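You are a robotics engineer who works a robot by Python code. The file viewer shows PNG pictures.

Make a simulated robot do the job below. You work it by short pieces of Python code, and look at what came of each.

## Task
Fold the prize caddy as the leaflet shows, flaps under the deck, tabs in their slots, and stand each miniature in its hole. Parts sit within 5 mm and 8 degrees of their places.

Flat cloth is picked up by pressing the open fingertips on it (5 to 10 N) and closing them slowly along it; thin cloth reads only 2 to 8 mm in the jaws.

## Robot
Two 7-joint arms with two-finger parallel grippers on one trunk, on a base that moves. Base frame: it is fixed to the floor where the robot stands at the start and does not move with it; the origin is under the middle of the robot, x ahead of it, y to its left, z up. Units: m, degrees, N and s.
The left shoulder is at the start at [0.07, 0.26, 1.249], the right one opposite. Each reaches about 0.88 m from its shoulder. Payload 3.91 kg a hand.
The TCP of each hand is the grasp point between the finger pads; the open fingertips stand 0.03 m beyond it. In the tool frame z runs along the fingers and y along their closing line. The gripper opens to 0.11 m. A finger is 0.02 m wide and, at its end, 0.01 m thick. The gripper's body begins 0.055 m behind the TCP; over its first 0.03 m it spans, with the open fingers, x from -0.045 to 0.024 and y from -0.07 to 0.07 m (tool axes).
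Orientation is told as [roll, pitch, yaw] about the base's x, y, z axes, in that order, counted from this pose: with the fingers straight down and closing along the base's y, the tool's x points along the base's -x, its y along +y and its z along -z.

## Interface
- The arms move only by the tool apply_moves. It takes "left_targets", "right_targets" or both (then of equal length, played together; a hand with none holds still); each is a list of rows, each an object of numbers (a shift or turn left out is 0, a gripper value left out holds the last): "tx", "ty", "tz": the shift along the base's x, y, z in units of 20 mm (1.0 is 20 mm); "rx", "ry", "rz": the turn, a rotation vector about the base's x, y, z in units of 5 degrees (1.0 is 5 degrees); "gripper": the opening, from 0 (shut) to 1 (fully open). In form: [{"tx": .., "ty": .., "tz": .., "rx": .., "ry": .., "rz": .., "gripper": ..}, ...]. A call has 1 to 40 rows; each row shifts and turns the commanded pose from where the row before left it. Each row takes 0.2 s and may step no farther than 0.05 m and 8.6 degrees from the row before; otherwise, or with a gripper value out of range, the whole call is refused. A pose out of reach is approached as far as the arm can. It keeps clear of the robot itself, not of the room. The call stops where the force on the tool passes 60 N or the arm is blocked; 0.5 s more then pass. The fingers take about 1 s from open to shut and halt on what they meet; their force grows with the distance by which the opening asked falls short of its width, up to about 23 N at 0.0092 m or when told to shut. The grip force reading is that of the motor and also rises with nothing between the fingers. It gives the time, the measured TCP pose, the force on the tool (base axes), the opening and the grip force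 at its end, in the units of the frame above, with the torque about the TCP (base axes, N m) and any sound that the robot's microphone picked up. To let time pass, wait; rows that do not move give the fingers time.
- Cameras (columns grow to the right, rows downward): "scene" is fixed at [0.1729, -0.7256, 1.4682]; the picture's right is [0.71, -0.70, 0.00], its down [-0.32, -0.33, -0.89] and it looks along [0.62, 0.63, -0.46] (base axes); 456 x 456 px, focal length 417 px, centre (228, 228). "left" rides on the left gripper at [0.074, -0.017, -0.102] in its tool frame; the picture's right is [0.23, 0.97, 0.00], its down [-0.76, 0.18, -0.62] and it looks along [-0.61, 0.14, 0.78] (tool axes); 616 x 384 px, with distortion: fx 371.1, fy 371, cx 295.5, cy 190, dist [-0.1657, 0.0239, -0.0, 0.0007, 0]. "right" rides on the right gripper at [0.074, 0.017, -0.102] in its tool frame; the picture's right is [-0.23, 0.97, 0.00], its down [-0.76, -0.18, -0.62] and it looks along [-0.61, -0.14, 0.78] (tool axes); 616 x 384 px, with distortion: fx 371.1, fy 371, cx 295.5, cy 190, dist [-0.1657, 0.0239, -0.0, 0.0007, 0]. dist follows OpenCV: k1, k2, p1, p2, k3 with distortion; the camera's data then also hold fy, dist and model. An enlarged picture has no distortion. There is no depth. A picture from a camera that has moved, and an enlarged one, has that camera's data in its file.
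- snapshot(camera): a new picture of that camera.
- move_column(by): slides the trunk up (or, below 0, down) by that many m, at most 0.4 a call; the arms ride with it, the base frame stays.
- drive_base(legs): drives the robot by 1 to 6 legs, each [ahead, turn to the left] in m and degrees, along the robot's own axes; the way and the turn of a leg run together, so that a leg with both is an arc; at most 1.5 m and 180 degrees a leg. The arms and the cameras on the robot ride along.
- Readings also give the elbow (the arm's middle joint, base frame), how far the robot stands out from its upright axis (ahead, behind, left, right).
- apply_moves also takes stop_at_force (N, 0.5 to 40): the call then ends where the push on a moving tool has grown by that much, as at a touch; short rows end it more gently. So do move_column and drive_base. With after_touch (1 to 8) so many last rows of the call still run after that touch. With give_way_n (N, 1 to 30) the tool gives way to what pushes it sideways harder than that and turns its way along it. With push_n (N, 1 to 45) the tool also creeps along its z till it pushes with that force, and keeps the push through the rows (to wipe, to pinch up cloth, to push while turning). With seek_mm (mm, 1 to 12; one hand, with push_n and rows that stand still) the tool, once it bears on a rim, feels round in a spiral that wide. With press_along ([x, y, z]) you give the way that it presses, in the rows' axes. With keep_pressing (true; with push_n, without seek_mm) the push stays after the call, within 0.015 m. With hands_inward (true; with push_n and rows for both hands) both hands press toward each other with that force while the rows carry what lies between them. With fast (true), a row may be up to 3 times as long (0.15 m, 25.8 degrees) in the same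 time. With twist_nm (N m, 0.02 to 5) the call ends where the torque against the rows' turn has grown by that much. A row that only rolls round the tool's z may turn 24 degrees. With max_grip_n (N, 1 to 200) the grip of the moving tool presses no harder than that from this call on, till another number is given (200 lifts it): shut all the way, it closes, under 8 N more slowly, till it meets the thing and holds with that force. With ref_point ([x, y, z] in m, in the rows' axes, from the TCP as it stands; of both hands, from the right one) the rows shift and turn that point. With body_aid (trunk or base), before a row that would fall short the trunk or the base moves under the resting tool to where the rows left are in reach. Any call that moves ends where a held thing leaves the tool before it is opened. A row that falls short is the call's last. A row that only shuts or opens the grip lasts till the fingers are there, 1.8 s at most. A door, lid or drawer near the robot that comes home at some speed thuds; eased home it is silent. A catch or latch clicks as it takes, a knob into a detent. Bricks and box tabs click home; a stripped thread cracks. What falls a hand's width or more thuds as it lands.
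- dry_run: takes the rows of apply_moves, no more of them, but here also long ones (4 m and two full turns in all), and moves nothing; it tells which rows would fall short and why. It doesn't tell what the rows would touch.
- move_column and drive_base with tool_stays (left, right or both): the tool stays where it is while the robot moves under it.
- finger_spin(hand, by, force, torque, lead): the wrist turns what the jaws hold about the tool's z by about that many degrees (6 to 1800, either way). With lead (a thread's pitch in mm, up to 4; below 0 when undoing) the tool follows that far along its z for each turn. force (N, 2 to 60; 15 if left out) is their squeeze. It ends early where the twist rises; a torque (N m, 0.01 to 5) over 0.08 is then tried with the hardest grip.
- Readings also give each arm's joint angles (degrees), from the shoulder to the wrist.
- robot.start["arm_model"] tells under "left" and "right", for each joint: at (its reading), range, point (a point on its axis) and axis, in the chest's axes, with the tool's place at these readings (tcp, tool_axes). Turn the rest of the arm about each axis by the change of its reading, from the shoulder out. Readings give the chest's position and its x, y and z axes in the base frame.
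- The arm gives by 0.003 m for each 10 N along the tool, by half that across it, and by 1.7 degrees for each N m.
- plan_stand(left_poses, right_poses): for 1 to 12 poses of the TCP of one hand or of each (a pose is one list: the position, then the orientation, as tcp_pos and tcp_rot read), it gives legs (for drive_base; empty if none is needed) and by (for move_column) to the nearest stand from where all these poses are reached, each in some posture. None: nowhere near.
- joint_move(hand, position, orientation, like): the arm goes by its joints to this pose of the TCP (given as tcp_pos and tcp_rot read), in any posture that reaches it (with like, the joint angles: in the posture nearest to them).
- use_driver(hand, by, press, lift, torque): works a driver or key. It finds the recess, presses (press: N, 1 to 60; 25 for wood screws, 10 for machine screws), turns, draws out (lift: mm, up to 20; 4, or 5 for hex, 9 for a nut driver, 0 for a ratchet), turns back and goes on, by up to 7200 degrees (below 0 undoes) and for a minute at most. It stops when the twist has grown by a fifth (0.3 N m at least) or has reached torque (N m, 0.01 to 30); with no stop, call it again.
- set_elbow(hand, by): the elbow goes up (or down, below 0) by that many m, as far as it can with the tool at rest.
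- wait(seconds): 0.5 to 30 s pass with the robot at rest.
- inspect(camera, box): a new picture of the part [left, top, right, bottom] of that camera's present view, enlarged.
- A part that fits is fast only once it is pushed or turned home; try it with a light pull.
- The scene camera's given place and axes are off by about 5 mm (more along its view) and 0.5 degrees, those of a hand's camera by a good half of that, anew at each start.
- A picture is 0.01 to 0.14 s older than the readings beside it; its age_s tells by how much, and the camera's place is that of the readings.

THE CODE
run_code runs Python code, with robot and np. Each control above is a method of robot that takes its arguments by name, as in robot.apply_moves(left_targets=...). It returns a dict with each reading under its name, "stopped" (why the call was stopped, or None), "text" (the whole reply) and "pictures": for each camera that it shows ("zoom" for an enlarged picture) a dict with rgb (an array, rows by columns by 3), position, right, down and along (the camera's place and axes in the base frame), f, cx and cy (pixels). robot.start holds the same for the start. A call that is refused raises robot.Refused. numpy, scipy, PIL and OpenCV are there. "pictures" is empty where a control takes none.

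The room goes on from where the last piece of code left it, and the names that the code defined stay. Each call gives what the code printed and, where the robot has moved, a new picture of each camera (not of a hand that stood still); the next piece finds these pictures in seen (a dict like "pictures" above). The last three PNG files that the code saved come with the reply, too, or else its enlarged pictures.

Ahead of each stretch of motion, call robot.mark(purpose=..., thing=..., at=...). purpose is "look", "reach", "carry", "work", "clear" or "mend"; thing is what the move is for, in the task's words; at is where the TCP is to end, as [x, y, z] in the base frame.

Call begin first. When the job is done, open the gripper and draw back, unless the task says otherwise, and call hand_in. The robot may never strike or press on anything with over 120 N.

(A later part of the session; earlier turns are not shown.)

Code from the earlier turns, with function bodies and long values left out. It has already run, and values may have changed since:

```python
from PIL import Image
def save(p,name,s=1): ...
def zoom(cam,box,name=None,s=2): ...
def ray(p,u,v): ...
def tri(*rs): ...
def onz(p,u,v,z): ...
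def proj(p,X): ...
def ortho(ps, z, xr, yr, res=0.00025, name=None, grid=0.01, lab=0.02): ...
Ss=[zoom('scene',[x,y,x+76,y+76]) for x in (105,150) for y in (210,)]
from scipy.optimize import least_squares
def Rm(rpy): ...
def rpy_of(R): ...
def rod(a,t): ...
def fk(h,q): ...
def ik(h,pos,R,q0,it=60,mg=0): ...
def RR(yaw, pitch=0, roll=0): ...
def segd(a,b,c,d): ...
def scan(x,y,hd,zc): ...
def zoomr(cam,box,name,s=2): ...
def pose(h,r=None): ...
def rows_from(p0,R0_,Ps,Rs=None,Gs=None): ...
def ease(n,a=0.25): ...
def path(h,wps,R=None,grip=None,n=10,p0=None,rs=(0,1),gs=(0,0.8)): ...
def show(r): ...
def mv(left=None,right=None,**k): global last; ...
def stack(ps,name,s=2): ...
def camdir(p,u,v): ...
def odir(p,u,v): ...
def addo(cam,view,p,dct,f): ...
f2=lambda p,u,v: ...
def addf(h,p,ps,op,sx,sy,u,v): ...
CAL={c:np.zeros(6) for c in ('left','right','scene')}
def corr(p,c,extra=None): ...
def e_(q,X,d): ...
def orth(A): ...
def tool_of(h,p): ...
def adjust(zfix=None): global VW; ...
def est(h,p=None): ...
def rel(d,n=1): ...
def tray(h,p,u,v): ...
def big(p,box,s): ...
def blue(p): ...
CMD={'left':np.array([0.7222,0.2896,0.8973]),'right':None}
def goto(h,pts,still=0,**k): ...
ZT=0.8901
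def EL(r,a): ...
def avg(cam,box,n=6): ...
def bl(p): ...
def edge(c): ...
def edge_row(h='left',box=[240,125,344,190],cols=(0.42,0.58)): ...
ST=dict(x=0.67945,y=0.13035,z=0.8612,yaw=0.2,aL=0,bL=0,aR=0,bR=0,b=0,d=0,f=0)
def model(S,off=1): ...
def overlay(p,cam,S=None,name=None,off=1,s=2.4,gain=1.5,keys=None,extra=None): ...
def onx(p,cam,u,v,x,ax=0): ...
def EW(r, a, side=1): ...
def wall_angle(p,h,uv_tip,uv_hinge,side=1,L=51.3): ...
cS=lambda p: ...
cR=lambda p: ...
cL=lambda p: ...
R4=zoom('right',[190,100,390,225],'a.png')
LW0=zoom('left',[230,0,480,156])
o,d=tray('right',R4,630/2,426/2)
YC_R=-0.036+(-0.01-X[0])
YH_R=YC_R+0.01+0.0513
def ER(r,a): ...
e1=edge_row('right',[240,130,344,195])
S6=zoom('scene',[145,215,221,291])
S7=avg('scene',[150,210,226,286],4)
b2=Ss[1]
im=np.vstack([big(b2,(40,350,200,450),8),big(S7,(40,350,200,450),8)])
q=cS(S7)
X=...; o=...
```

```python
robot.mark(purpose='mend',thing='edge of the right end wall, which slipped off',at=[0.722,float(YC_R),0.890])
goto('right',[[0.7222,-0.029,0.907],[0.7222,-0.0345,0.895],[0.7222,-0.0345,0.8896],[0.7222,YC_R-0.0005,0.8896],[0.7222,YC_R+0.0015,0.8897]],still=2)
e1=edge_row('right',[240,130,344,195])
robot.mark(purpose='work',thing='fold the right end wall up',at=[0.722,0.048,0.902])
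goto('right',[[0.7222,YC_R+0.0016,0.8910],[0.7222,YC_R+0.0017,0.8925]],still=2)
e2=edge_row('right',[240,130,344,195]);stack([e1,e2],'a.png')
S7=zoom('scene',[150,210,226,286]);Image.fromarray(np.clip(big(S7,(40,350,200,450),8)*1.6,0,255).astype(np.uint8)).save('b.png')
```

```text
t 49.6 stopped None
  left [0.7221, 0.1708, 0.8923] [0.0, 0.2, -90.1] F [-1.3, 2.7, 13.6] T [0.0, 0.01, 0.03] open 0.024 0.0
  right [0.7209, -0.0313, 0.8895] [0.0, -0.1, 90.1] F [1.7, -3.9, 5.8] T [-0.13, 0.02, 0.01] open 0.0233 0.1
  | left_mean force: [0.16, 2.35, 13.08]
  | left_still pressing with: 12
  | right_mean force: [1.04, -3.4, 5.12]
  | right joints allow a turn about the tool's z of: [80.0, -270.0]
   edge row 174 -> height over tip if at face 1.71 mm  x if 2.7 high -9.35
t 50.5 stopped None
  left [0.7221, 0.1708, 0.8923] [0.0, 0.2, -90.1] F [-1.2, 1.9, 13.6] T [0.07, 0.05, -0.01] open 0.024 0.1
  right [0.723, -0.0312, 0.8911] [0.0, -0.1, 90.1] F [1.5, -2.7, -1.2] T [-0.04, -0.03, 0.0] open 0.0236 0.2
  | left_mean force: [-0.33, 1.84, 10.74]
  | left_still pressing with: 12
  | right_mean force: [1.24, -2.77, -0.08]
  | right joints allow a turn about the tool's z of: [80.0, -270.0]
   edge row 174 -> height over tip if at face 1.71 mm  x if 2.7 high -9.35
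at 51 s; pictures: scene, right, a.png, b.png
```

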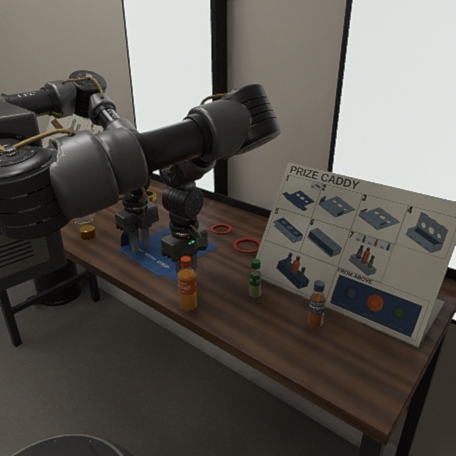

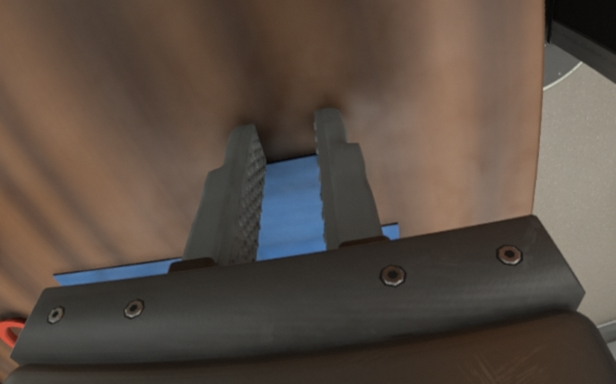

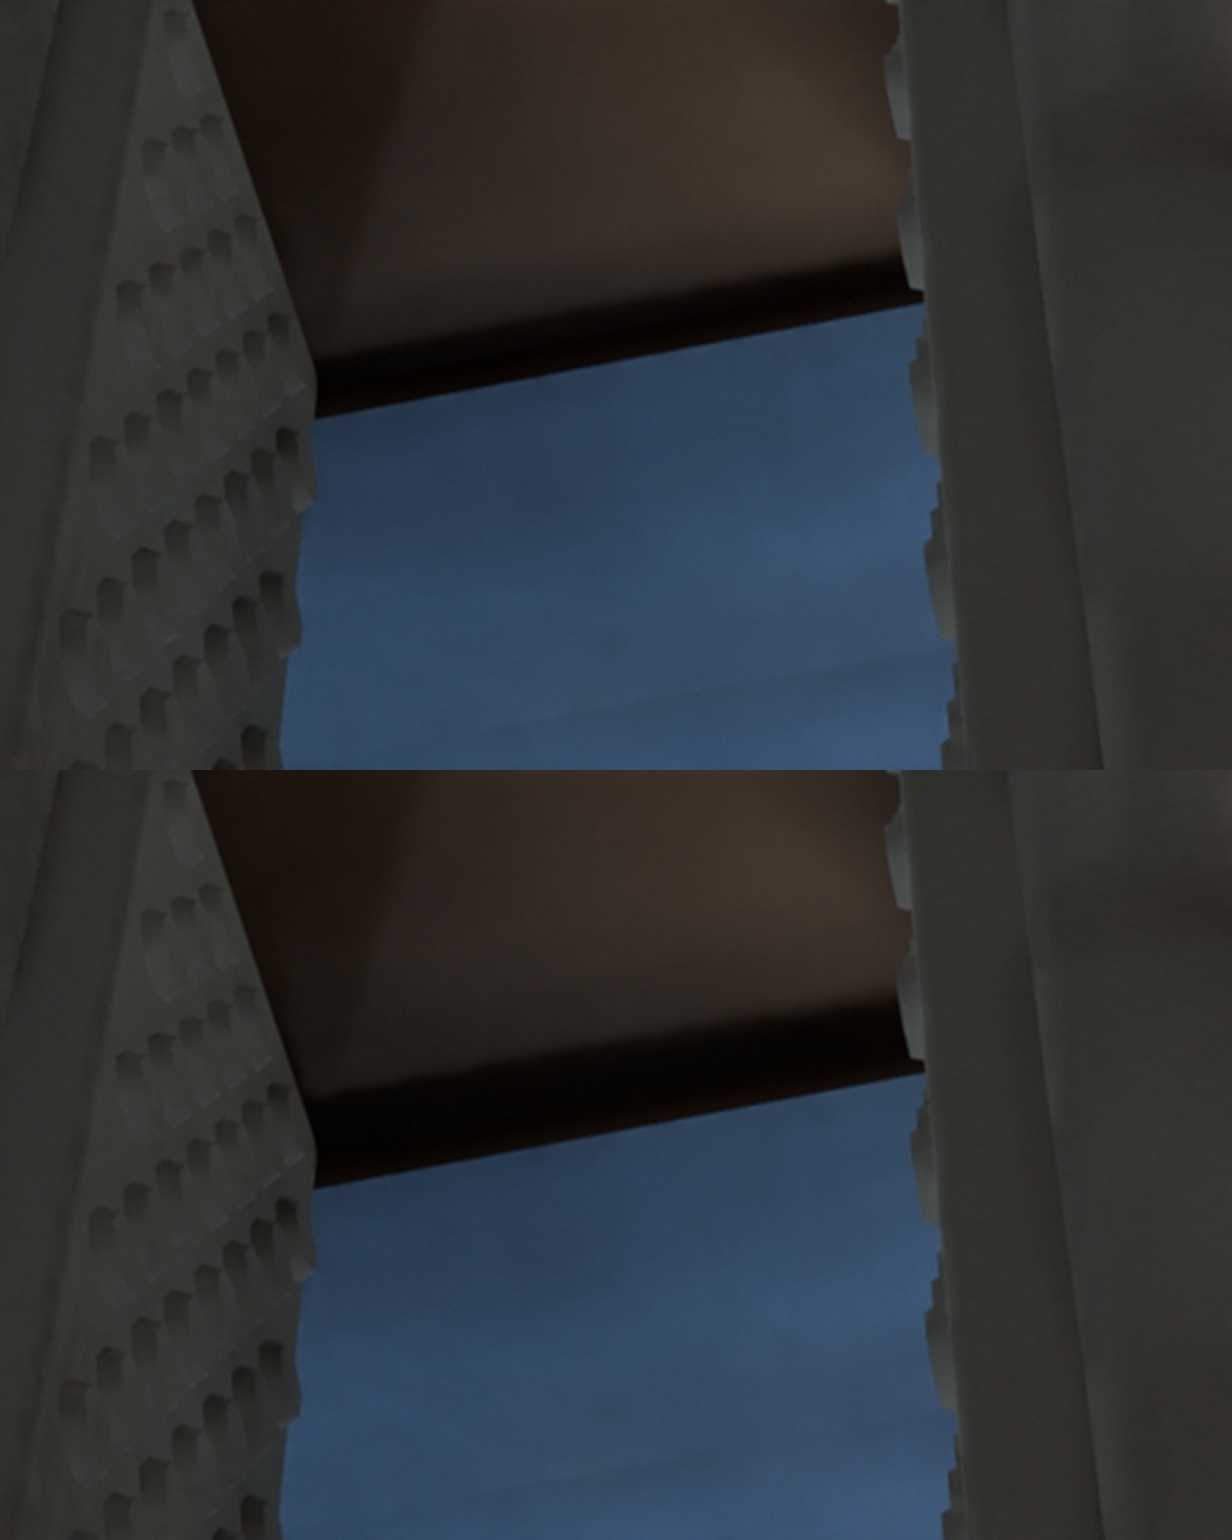

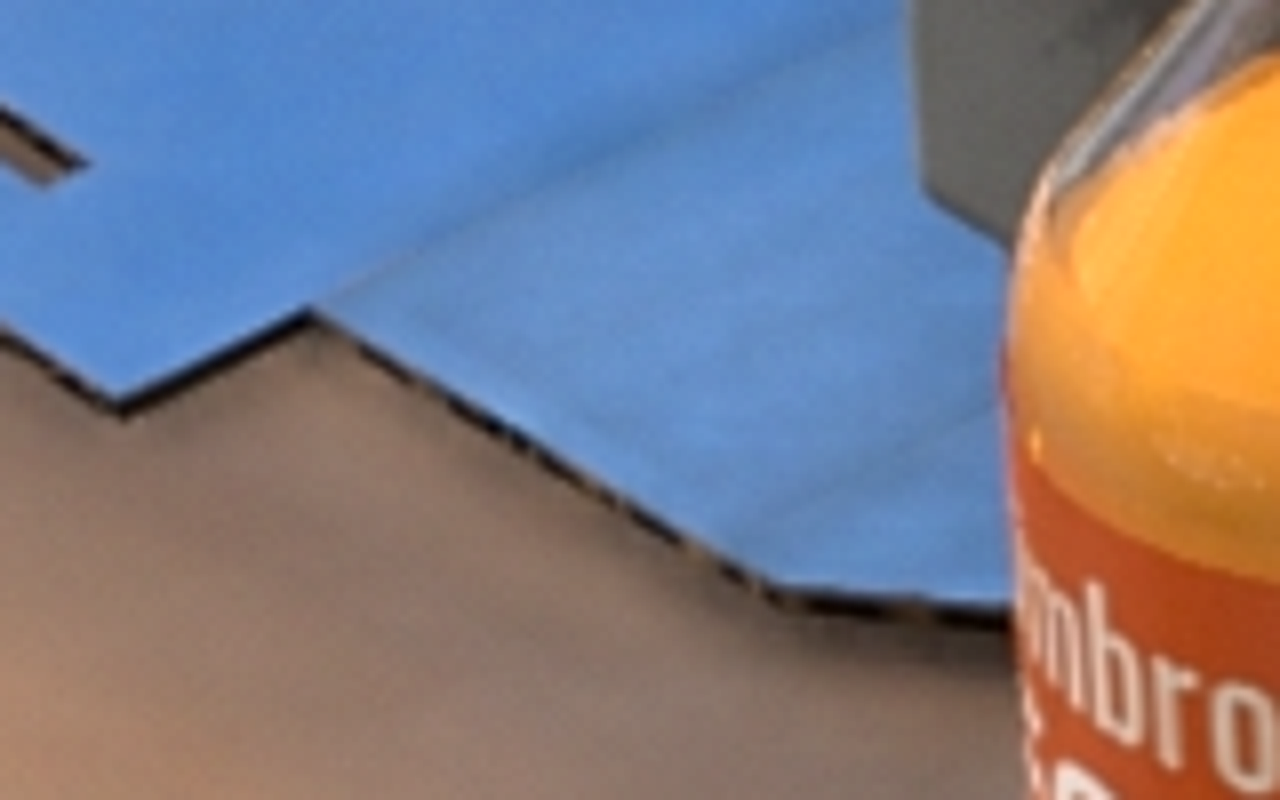

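```python
CMD['right'][2]-=0.0009
def edge_h(h,box):
    p=zoom(h,box);x=p['rgb'].astype(float);w=x.shape[1];u=int(w*0.55)
    c=((x[:,u-4:u+5,2]-x[:,u-4:u+5,0])/(x[:,u-4:u+5].sum(2)+1)).mean(1);k=int(np.argmax(c>0.1));print('   row',k);return k,p
goto('right',[ER(49.0,4),ER(48.9,7),ER(48.8,11)])
k,e1=edge_h('right',[240,130,344,195]);stack([e1],'a.png')
if k>=172:
    goto('right',[ER(*x) for x in [(48.8,16),(48.7,23),(48.5,31),(48.2,40),(47.5,50),(45.5,61),(41,74)]]+[EW(r_,a_,-1) for r_,a_ in [(36,90),(33,106),(31,122),(30,137),(29,150),(29,158),(29,162)]],still=3)
    est('right');print(CMD)
    S6=zoom('scene',[135,210,211,286]);overlay(S6,'scene',dict(ST,aR=161,bR=2),'b.png',keys=('wallR','flapR'),off=-1)
```

```text
t 51.6 stopped None
  left [0.7221, 0.1708, 0.8924] [0.0, 0.2, -90.1] F [-1.2, 3.0, 10.9] T [0.03, 0.02, -0.01] open 0.024 0.1
  right [0.7234, -0.0291, 0.8983] [0.1, -0.3, 90.1] F [0.2, -0.3, -0.5] T [-0.01, -0.02, 0.0] open 0.0239 0.0
  | left_still pressing with: 12
  | right joints allow a turn about the tool's z of: [80.0, -270.0]
   row 79
at 52 s; pictures: scene, right, a.png
```

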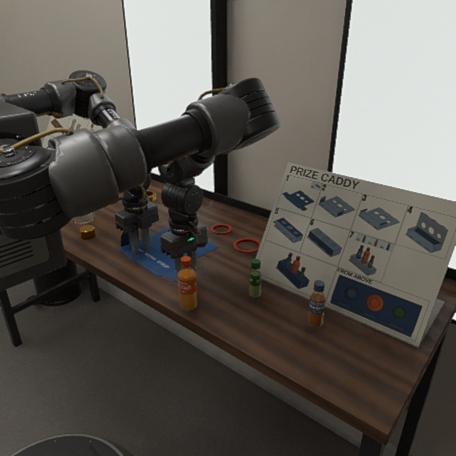

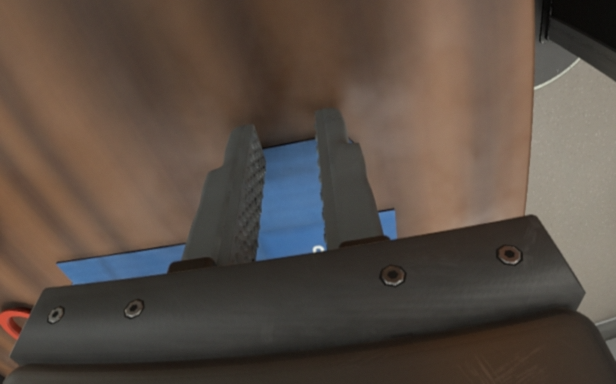

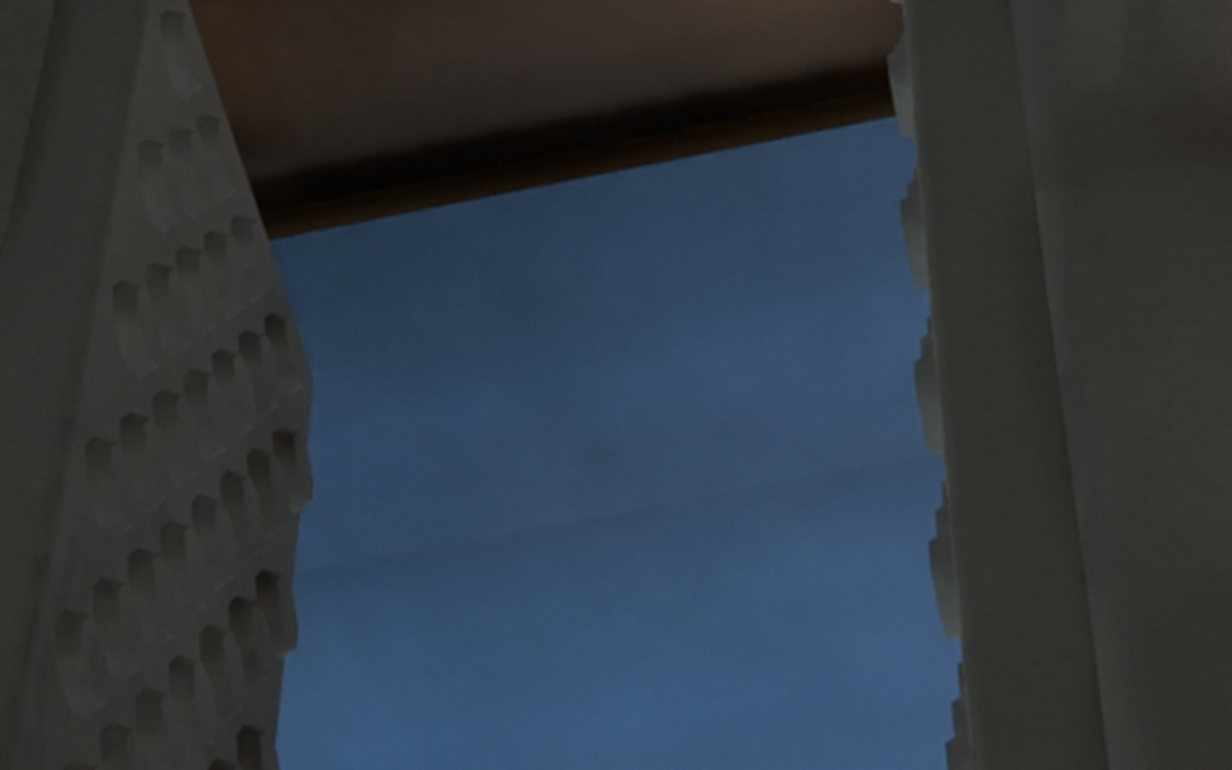

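```python
S7=avg('scene',[150,210,226,286],3);q=cS(S7)
for X in ([0.6925,-0.005,0.862],[0.696,-0.015,0.862],[0.698,-0.018,0.862],[0.6797,0.04,0.862]):
    u,v=np.round(proj(q,X)[0]).astype(int);o=[edge(bl(p)[v-9:v+6,u-1:u+2].mean(1)) for p in (b2,S7)];print(X,u,v,round(o[1]-o[0],2))
o,d=tray('right',e1,338.5,79);print([1000*(o+d*(zz-o[2])/d[2]) for zz in (0.035,0.036)]);print(CMD)
robot.mark(purpose='mend',thing='edge of the right end wall, which slipped off',at=[0.722,float(YC_R),0.890])
goto('right',[[0.7222,-0.033,0.896],[0.7222,-0.034,0.8897],[0.7222,YC_R-0.0005,0.8895],[0.7222,YC_R+0.0015,0.8895],[0.7222,YC_R+0.0028,0.8896]],still=2)
e1=edge_row('right',[240,130,344,195])
robot.mark(purpose='work',thing='fold the right end wall up',at=[0.722,0.048,0.902])
goto('right',[ER(48.1,1.2),ER(48.1,2.8),ER(48.1,4.5)],still=2)
e2=edge_row('right',[240,130,344,195]);stack([e1,e2],'a.png')
S7=zoom('scene',[150,210,226,286]);Image.fromarray(np.clip(big(S7,(40,350,200,450),8)*1.6,0,255).astype(np.uint8)).save('b.png')
```

```text
[0.6925, -0.005, 0.862] 130 422 -0.81
[0.696, -0.015, 0.862] 151 428 -1.61
[0.698, -0.018, 0.862] 159 429 -1.6
[0.6797, 0.04, 0.862] 41 392 0.13
[array([-6.1506,  1.9537, 35.    ]), array([-6.7472,  1.8249, 36.    ])]
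{'left': array([0.7222, 0.2578, 0.9323]), 'right': array([ 0.7222, -0.0279,  0.8994])}
t 53.1 stopped None
  left [0.7221, 0.1707, 0.8924] [0.0, 0.3, -90.1] F [0.1, 2.4, 10.1] T [0.03, -0.03, 0.01] open 0.024 0.1
  right [0.7232, -0.0309, 0.8906] [0.1, -0.1, 90.0] F [-1.3, -3.7, 0.2] T [-0.1, -0.05, 0.06] open 0.024 0.2
  | left_mean force: [-0.03, 3.11, 12.93]
  | left_still pressing with: 12
  | right_mean force: [-0.79, -3.68, 0.36]
  | right joints allow a turn about the tool's z of: [80.0, -270.0]
   edge row 176 -> height over tip if at face 1.97 mm  x if 2.7 high -9.52
t 54.2 stopped None
  left [0.7221, 0.1707, 0.8923] [0.0, 0.3, -90.1] F [0.3, 3.3, 12.7] T [0.03, 0.03, 0.01] open 0.024 0.0
  right [0.7236, -0.0306, 0.8943] [0.0, 0.1, 90.2] F [-0.6, -4.8, 0.3] T [-0.16, 0.01, 0.04] open 0.0239 0.1
  | left_mean force: [-0.23, 2.93, 13.08]
  | left_still pressing with: 12
  | right_mean force: [-0.13, -5.83, 0.4]
  | right joints allow a turn about the tool's z of: [80.0, -270.0]
   edge row 179 -> height over tip if at face 2.36 mm  x if 2.7 high -9.77
at 54 s; pictures: scene, right, a.png, b.png
```

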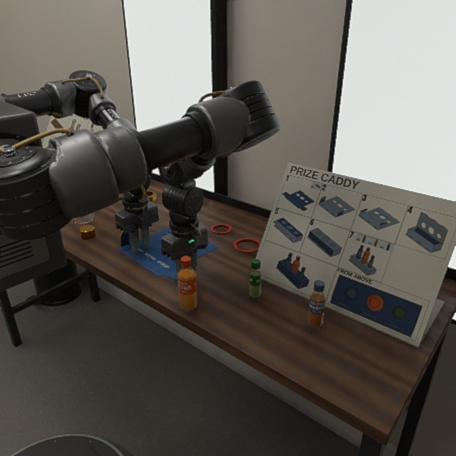

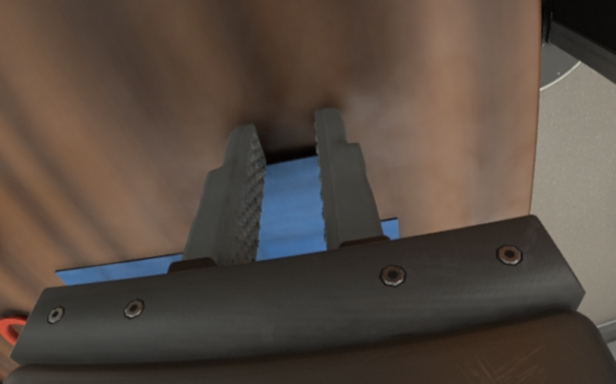

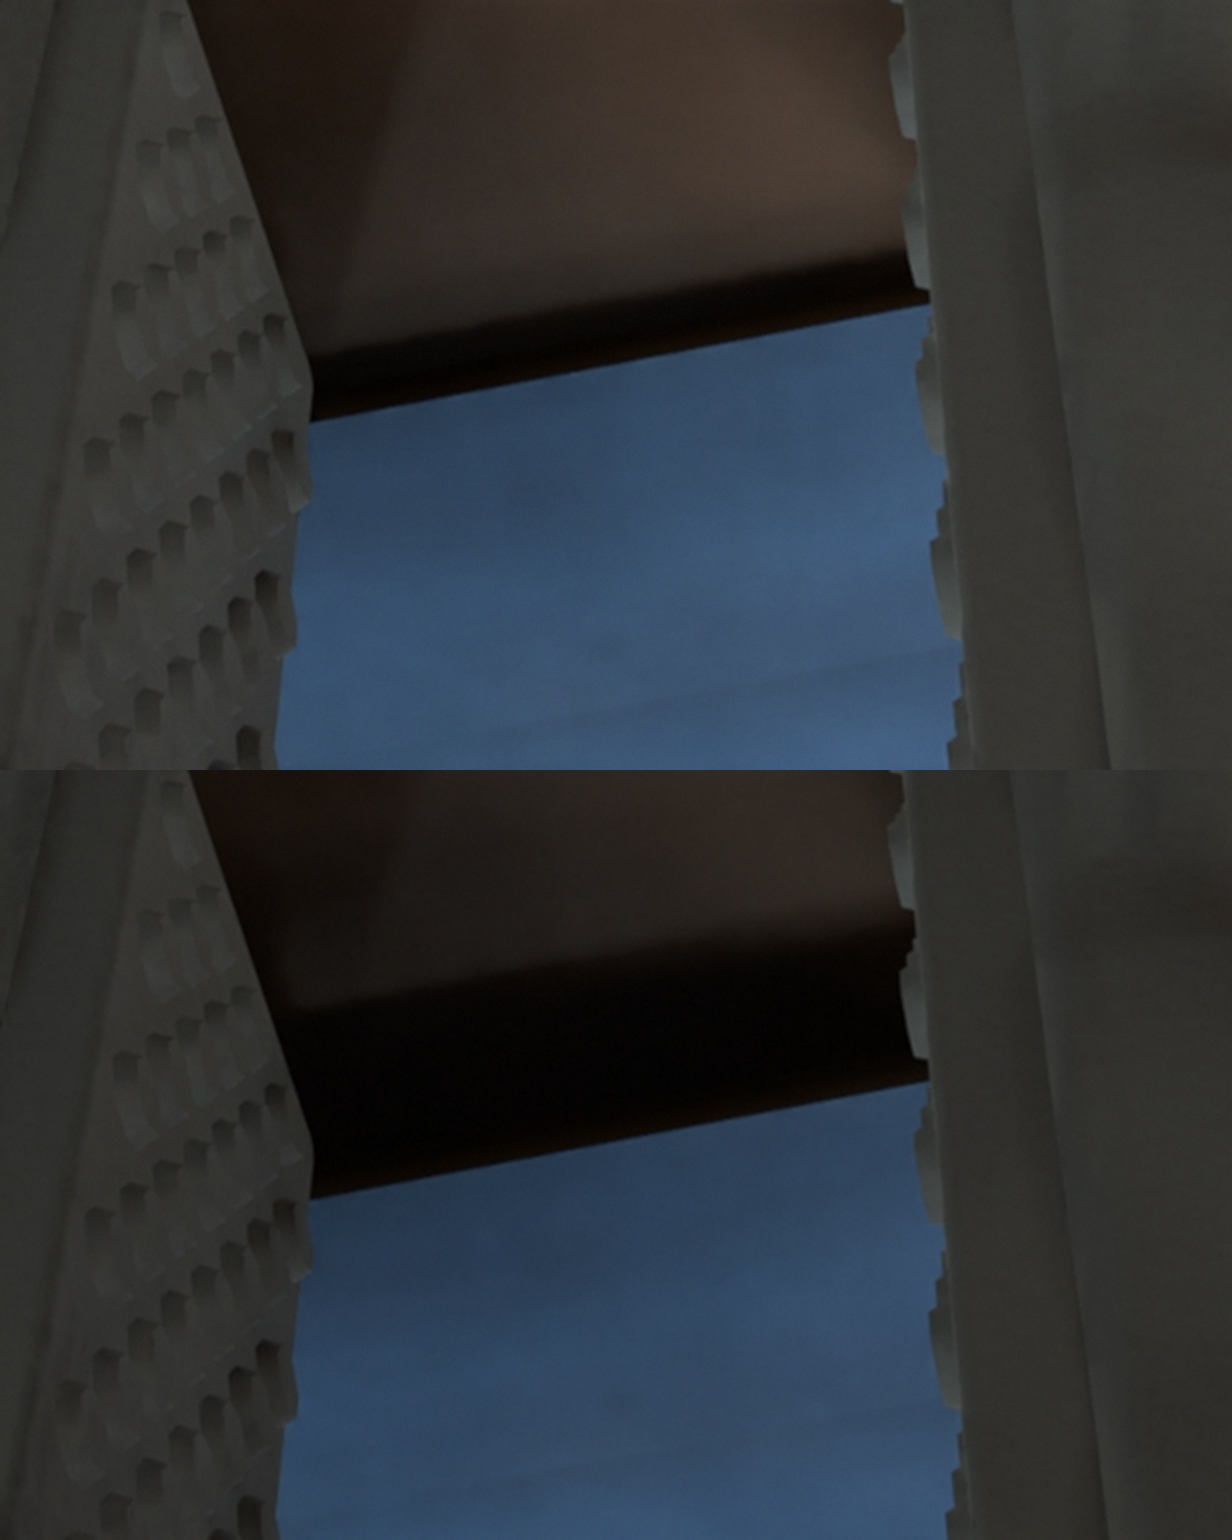

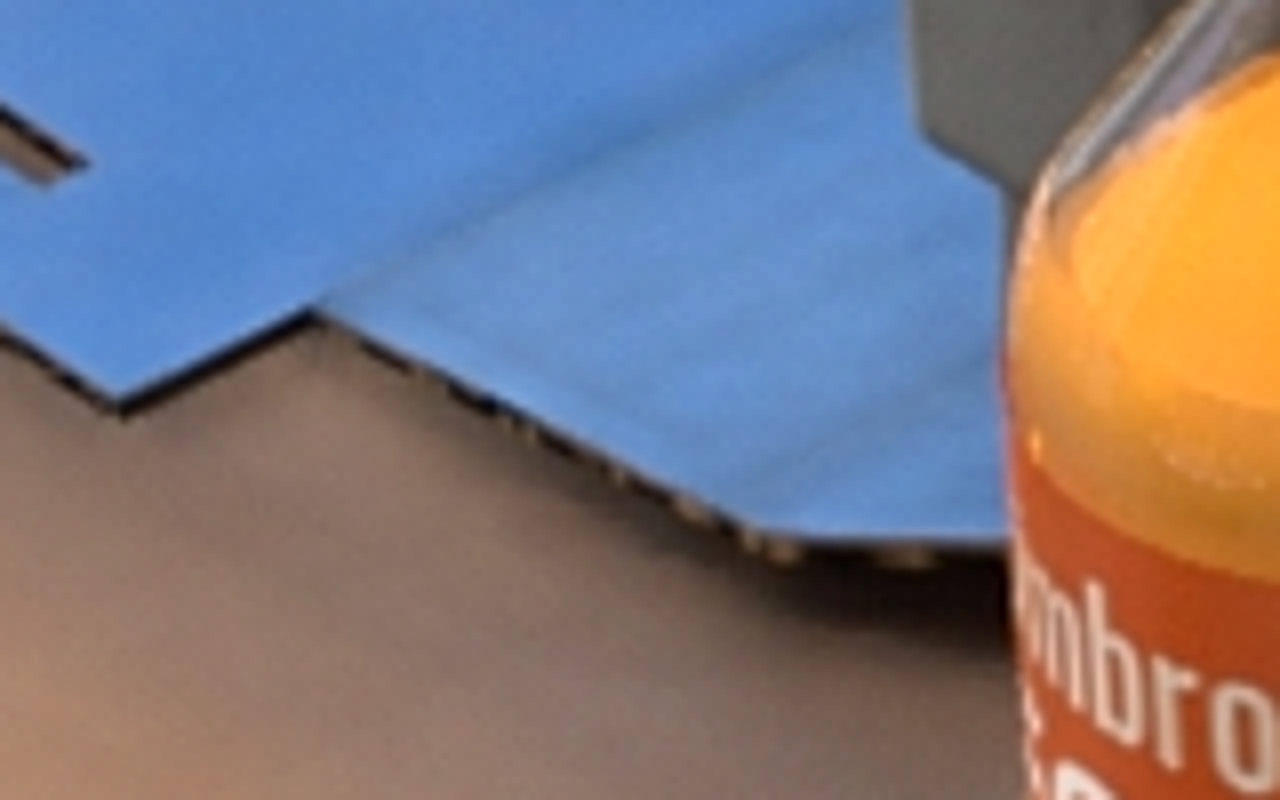

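```python
goto('right',[ER(48.1,6.5),ER(48.1,9),ER(48.1,12)],still=2)
k,e1=edge_h('right',[240,130,344,195]);stack([e1],'a.png')
if k>=176:
    goto('right',[ER(*x) for x in [(48.1,16),(48.1,23),(48.0,31),(47.7,40),(47,50),(45.3,61),(41,74)]]+[EW(r_,a_,-1) for r_,a_ in [(36,90),(33,106),(31,122),(30,137),(29,150),(29,158),(29,162)]],still=3)
    est('right');print(CMD)
    S6=zoom('scene',[135,210,211,286]);overlay(S6,'scene',dict(ST,aR=161,bR=2),'b.png',keys=('wallR','flapR'),off=-1)
```

```text
t 55.3 stopped None
  left [0.7221, 0.1708, 0.8923] [0.0, 0.2, -90.1] F [-0.2, 2.3, 12.9] T [0.04, 0.01, 0.01] open 0.024 0.0
  right [0.7228, -0.0295, 0.9] [0.0, 0.0, 90.1] F [-0.5, -4.6, 0.0] T [-0.14, 0.06, 0.03] open 0.0239 0.0
  | left_mean force: [-0.22, 2.43, 12.89]
  | left_still pressing with: 12
  | right_mean force: [-0.41, -4.21, 0.11]
  | right joints allow a turn about the tool's z of: [80.0, -270.0]
   row 183
t 59.4 stopped None
  left [0.7221, 0.1707, 0.8923] [0.0, 0.2, -90.0] F [0.5, 1.5, 12.4] T [0.04, 0.06, 0.05] open 0.024 0.1
  right [0.7233, 0.0474, 0.8998] [0.1, -0.4, 90.1] F [0.7, -0.2, 0.7] T [-0.02, 0.04, 0.0] open 0.0239 0.1
  | left_mean force: [-0.4, 1.9, 12.64]
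  | left_still pressing with: 12
  | right_mean force: [0.02, -0.12, 0.63]
  | right joints allow a turn about the tool's z of: [70.0, -180.0]
right read [0.7233, 0.0474, 0.8998] fk [0.723  0.0475 0.9006] cam [0.7231 0.0494 0.9019] [ 0.1046 -0.2955 90.1968]
{'left': array([0.7222, 0.2578, 0.9323]), 'right': array([0.7222, 0.0476, 0.9006])}
at 59 s; pictures: scene, right, a.png, b.png
```

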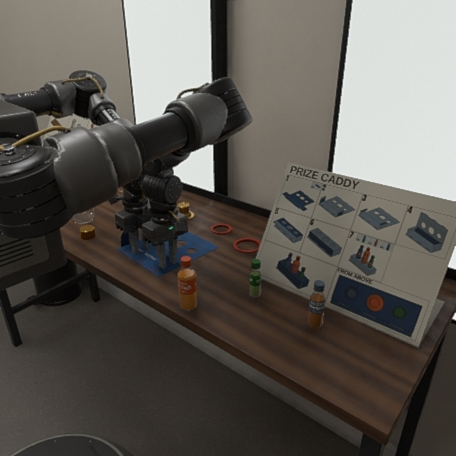

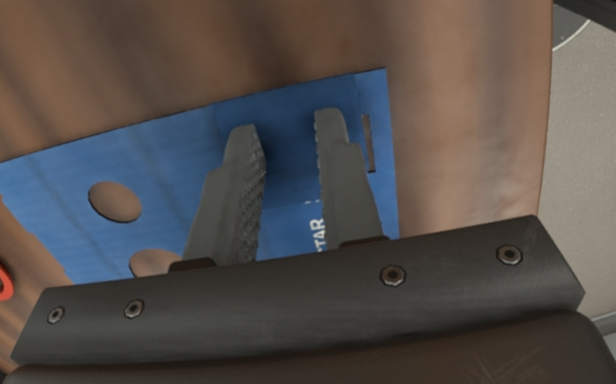

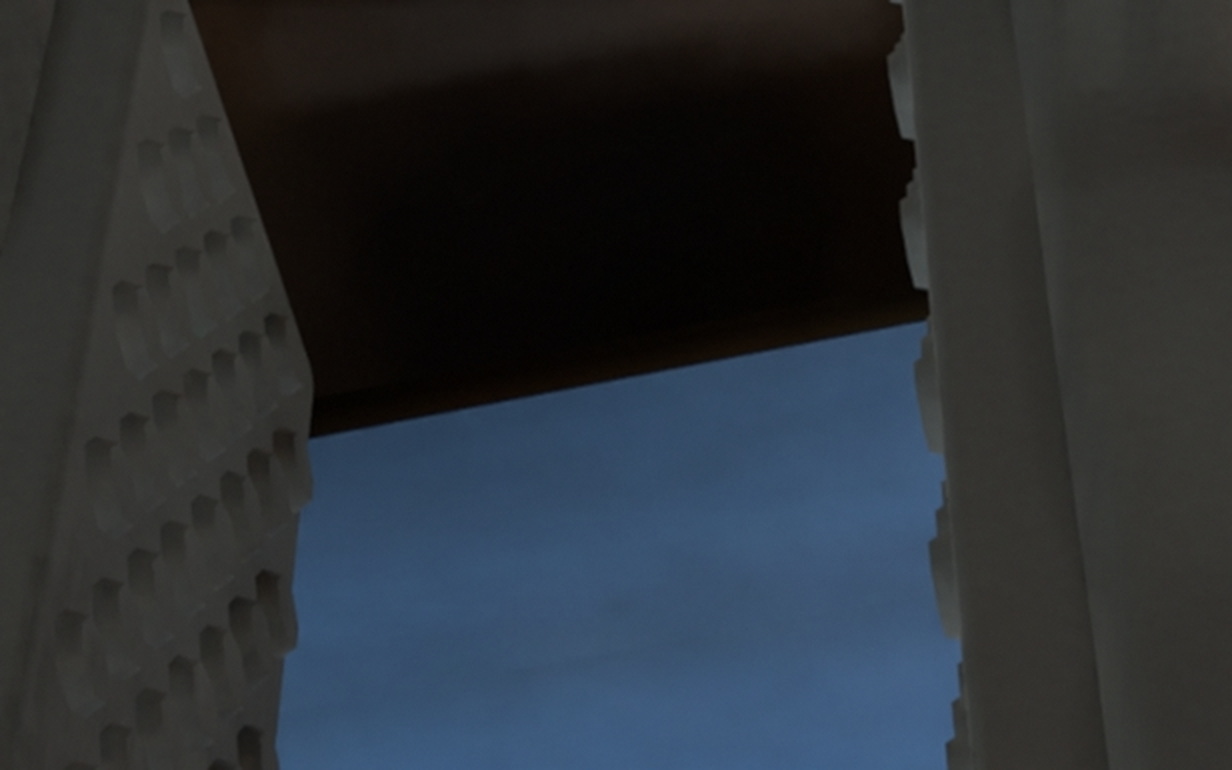

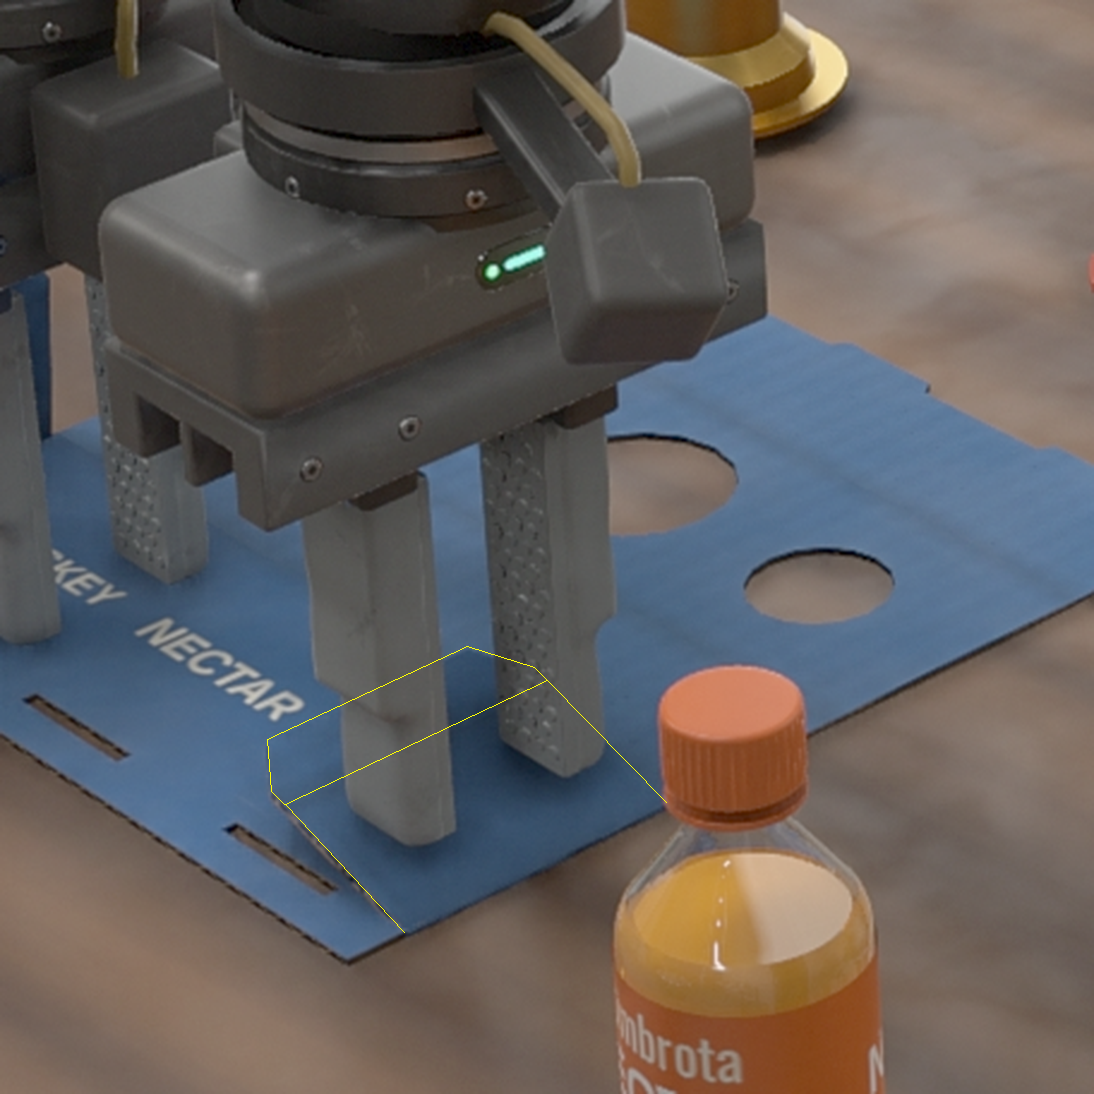

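```python
robot.mark(purpose='reach',thing='top edge of the right flap',at=[0.722,float(YH_R+0.008),ZT+0.056])
p0=CMD['right'].copy();p1=np.array([0.7222,YH_R+0.008,ZT+0.056])
goto('right',[p0+(p1-p0)*u for u in ease(7)],still=2)
est('right');print(CMD)
S6=zoom('scene',[135,210,211,286]);overlay(S6,'scene',dict(ST,aR=90,bR=2),'b.png',keys=('wallR','flapR'),off=-1)
R6=zoom('right',[170,20,450,195],'a.png')
LW1=zoom('left',[230,0,480,156]);stack([LW0,LW1],'c.png')
```

```text
t 61.3 stopped None
  left [0.7222, 0.1707, 0.8923] [0.0, 0.2, -90.0] F [-0.3, 2.0, 12.7] T [0.02, 0.03, 0.0] open 0.024 0.1
  right [0.7236, 0.0376, 0.9454] [0.0, -0.4, 90.1] F [-0.1, 0.3, 0.1] T [-0.01, -0.03, 0.0] open 0.0239 0.0
  | left_mean force: [-0.54, 1.49, 13.23]
  | left_still pressing with: 12
  | right_mean force: [-0.39, -0.16, 0.23]
  | right joints allow a turn about the tool's z of: [70.0, -170.0]
right read [0.7236, 0.0376, 0.9454] fk [0.7226 0.0371 0.9449] cam [0.7221 0.039  0.9463] [ 0.0987 -0.3478 90.1485]
{'left': array([0.7222, 0.2578, 0.9323]), 'right': array([0.7222, 0.0383, 0.9461])}
at 61 s; pictures: scene, right, b.png, a.png, c.png
```

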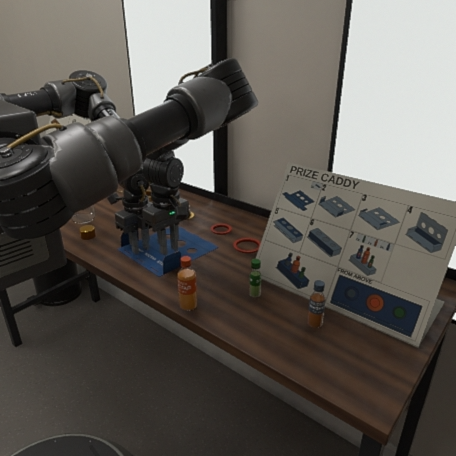

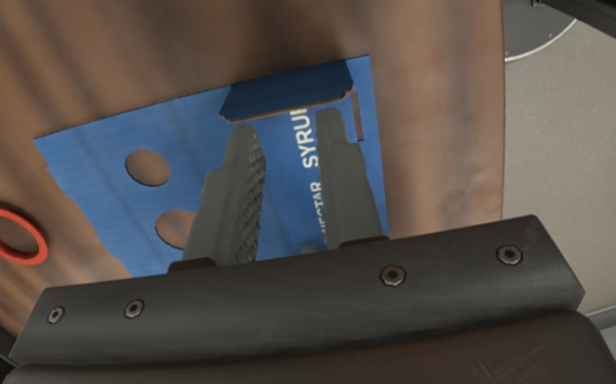

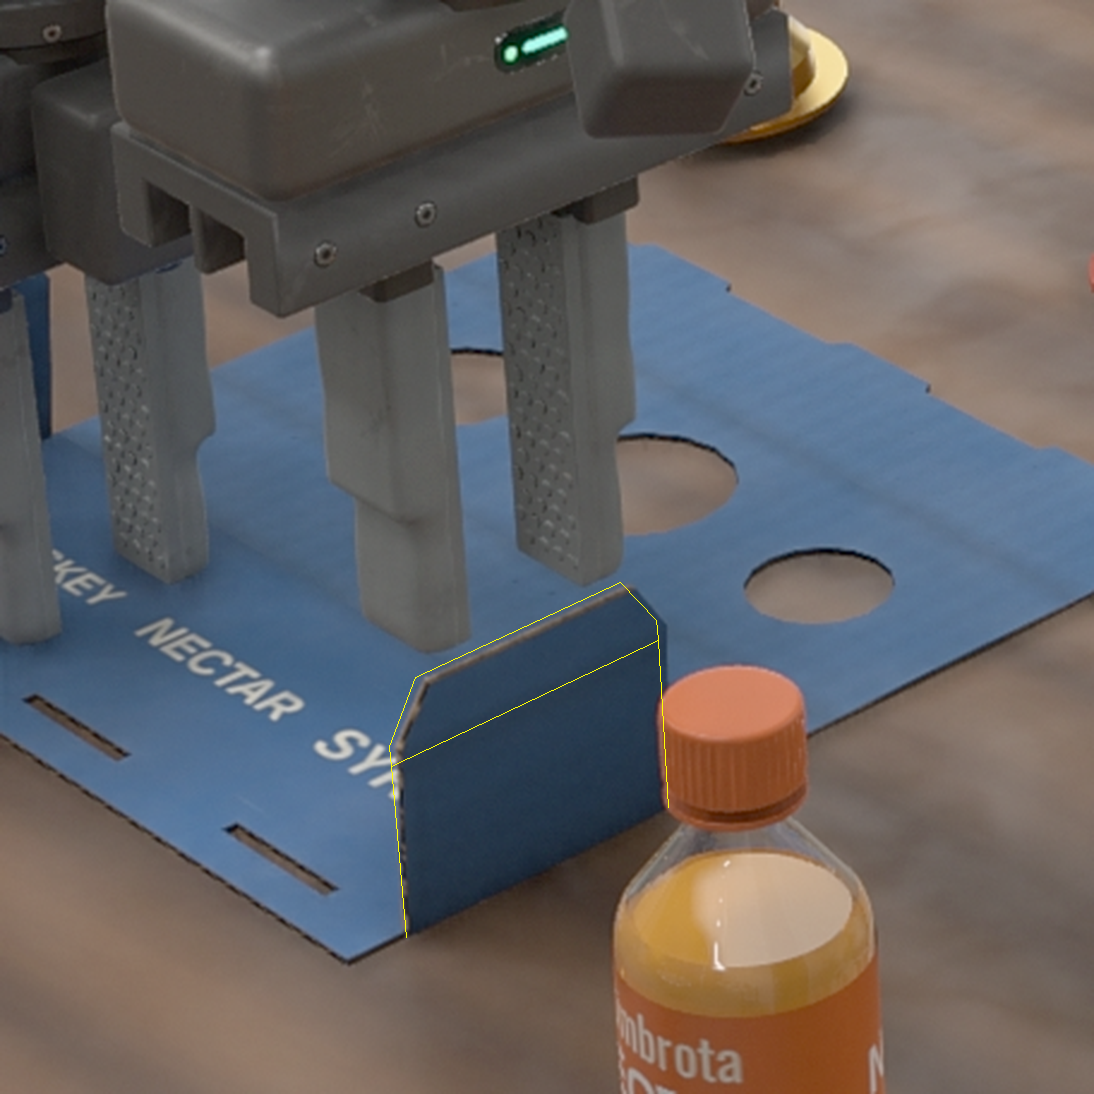

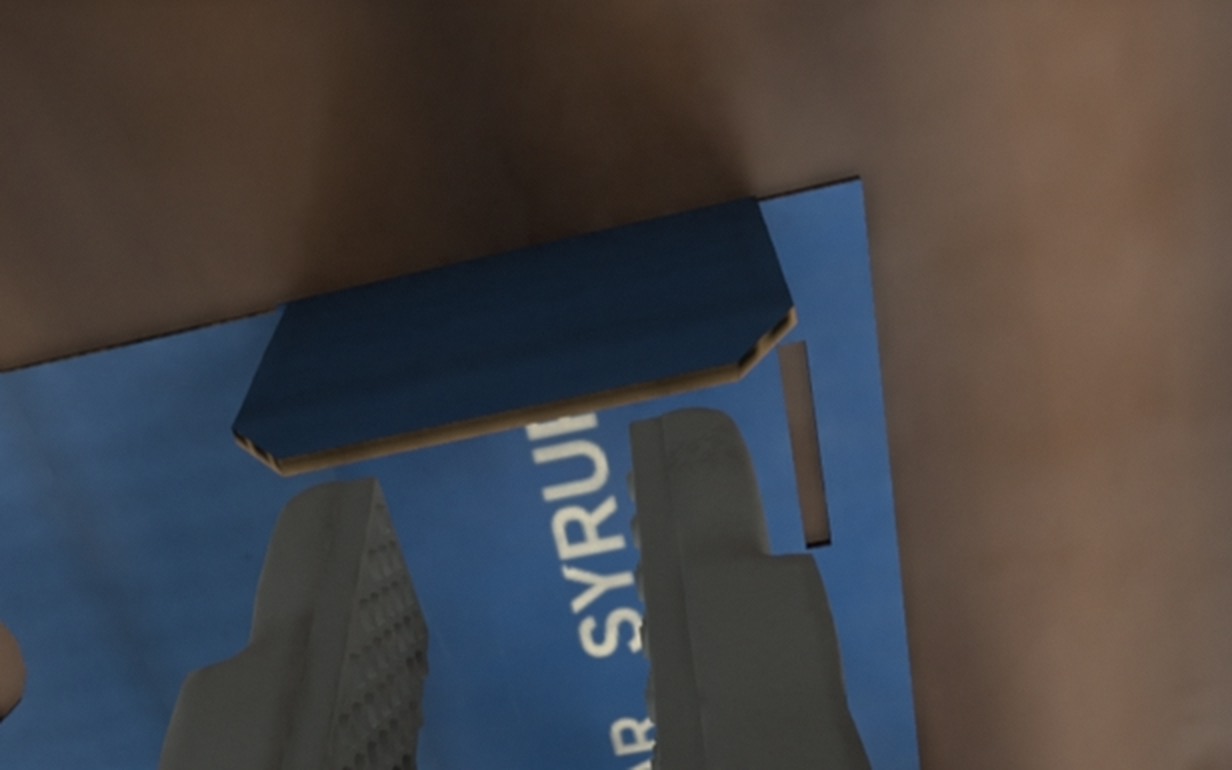

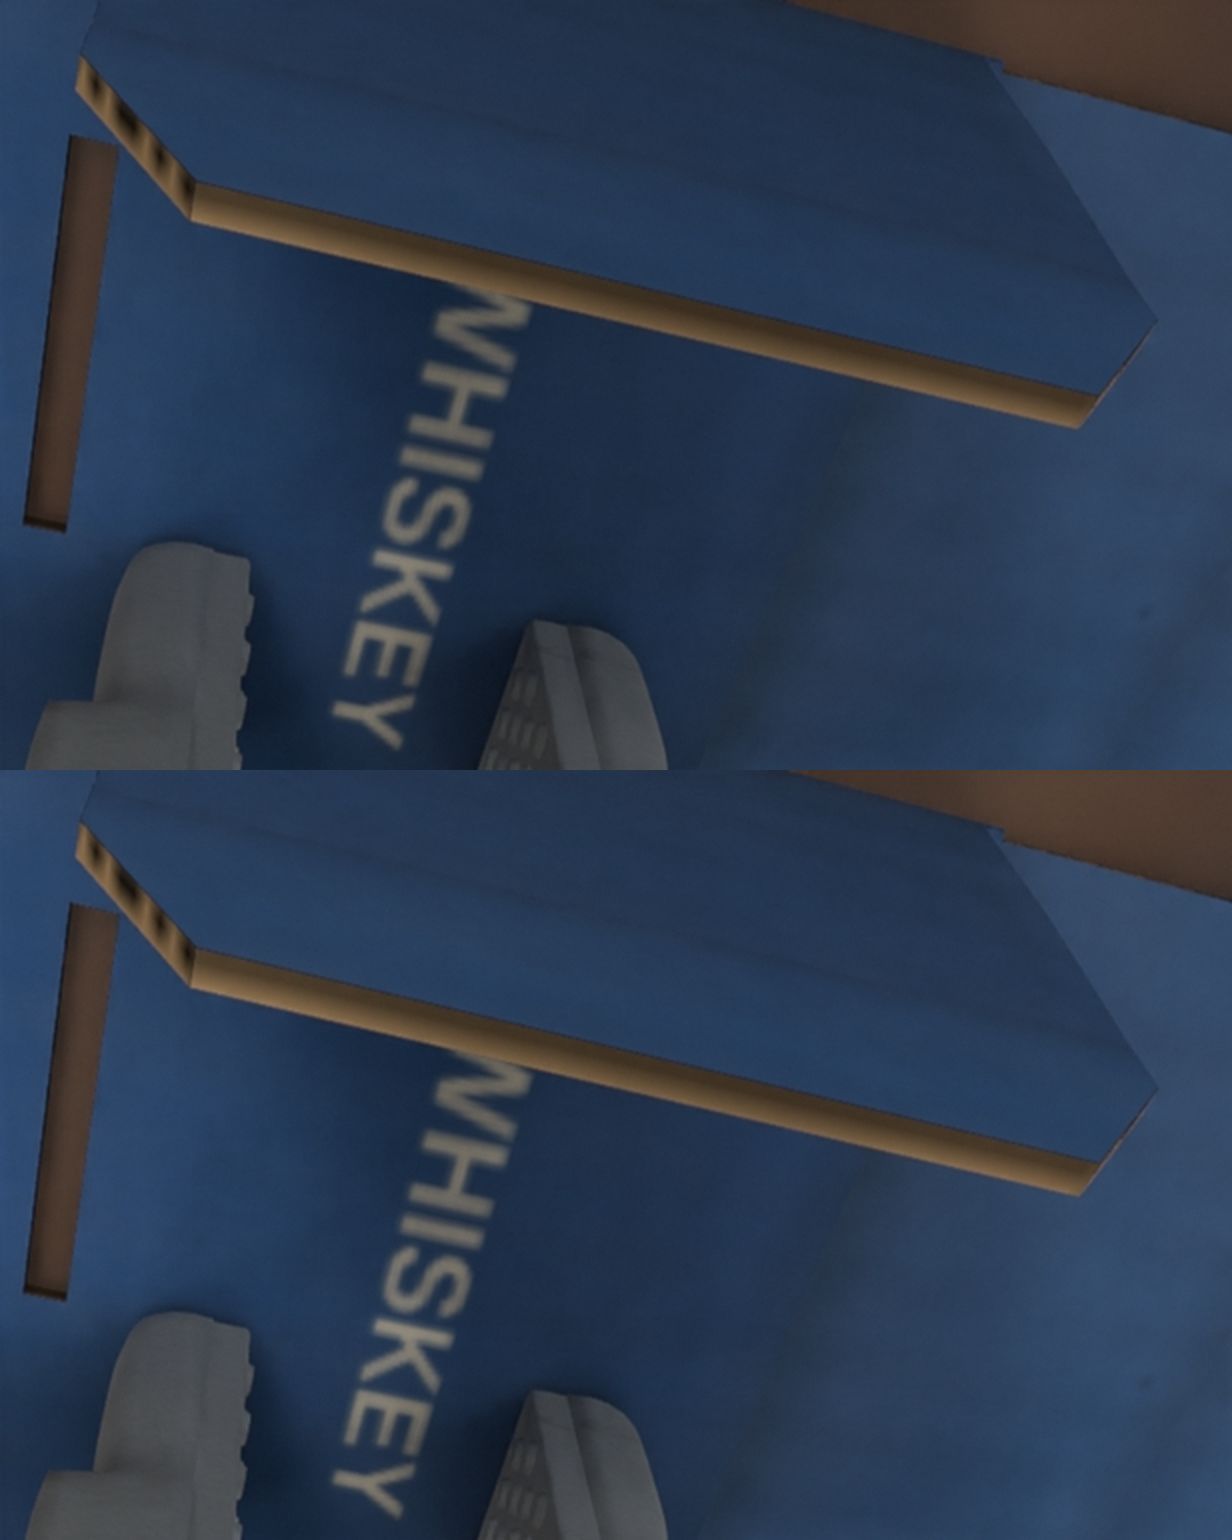

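```python
def fit(h,p,obs,free,S0_=None,s=2,prior=None,ret=False):
    # obs: (key, index, off, u, v); camera pose gets a small free offset
    S=dict(S0_ or ST);n=len(free)
    def res(x):
        T=dict(S);T.update({k:v for k,v in zip(free,x[:n])});q=corr(p,CAL[h],x[n:]);M={o:model(T,o) for o in {o[2] for o in obs}}
        r=[(proj(q,M[o][k][i])[0]*s-[u,v])/2 for k,i,o,u,v in obs]
        pr=[(T[k]-m)/sd for k,(m,sd) in (prior or {}).items()]
        return np.r_[np.ravel(r),x[n:]/np.r_[[0.0008 if h!='scene' else 1e-5]*3,[0.0015 if h!='scene' else 1e-5]*3],pr]
    x0=np.r_[[S[k] for k in free],np.zeros(6)]
    sol=least_squares(res,x0,x_scale=np.r_[[0.001 if k in 'xyz' else 1 for k in free],[0.001]*6]);S.update({k:float(v) for k,v in zip(free,sol.x[:n])})
    print({k:round(S[k],4) for k in free},'res',np.round(2*sol.fun[:2*len(obs)],1),'camoff',np.round(sol.x[n:n+3]*1000,1))
    if h!='scene':
        t,R=tool_of(h,corr(p,sol.x[n:]));print('  tcp by card',t)
    return S,sol.x[n:]
Sx,ex=fit('right',R6,[('base',0,1,861,180),('slot0',0,1,805,341),('slot0',1,1,831,545),('flapR',2,-1,738,363),('flapR',3,-1,277,458),('flapR',2,1,741,379),('flapR',3,1,284,476),('flapR',1,-1,794,306),('flapR',4,-1,232,429)],['aR','bR'],dict(ST,aR=86,bR=2),prior=dict(bR=(2,2)))
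Sy,ex=fit('left',LW1,[('slot2',1,1,70,905-770),('slot2',0,1,23,1294-770),('slot2',3,1,67,1302-770),('flapL',2,-1,196,947-770),('flapL',3,-1,1098,1163-770),('flapL',2,1,191,987-770),('flapL',3,1,1081,1196-770),('flapL',1,-1,80,822-770),('flapL',4,-1,1159,1089-770)],['aL','bL'],prior=dict(bL=(2,2)))
```

```text
{'aR': 86.1483, 'bR': 1.0434} res [-0.4  0.2  0.3 -0.7  1.   0.2 -1.1 -0.1  1.8  2.4 -1.6 -0.7 -0.  -1.4
  1.1  0.2 -1.6 -0.4] camoff [-1.3 -0.3 -0. ]
  tcp by card [0.7233 0.0384 0.9461]
{'aL': 98.6864, 'bL': 1.1302} res [ 0.4 -0.1  1.1  0.2 -0.8  0.9 -0.4  3.6 -0.1  2.1 -0.8 -3.5 -0.6 -3.4
  0.2  1.1  1.2 -0.4] camoff [-1.   0.9  0.5]
  tcp by card [0.7208 0.1706 0.8922]
at 61 s; pictures: none, as the robot has not moved
```

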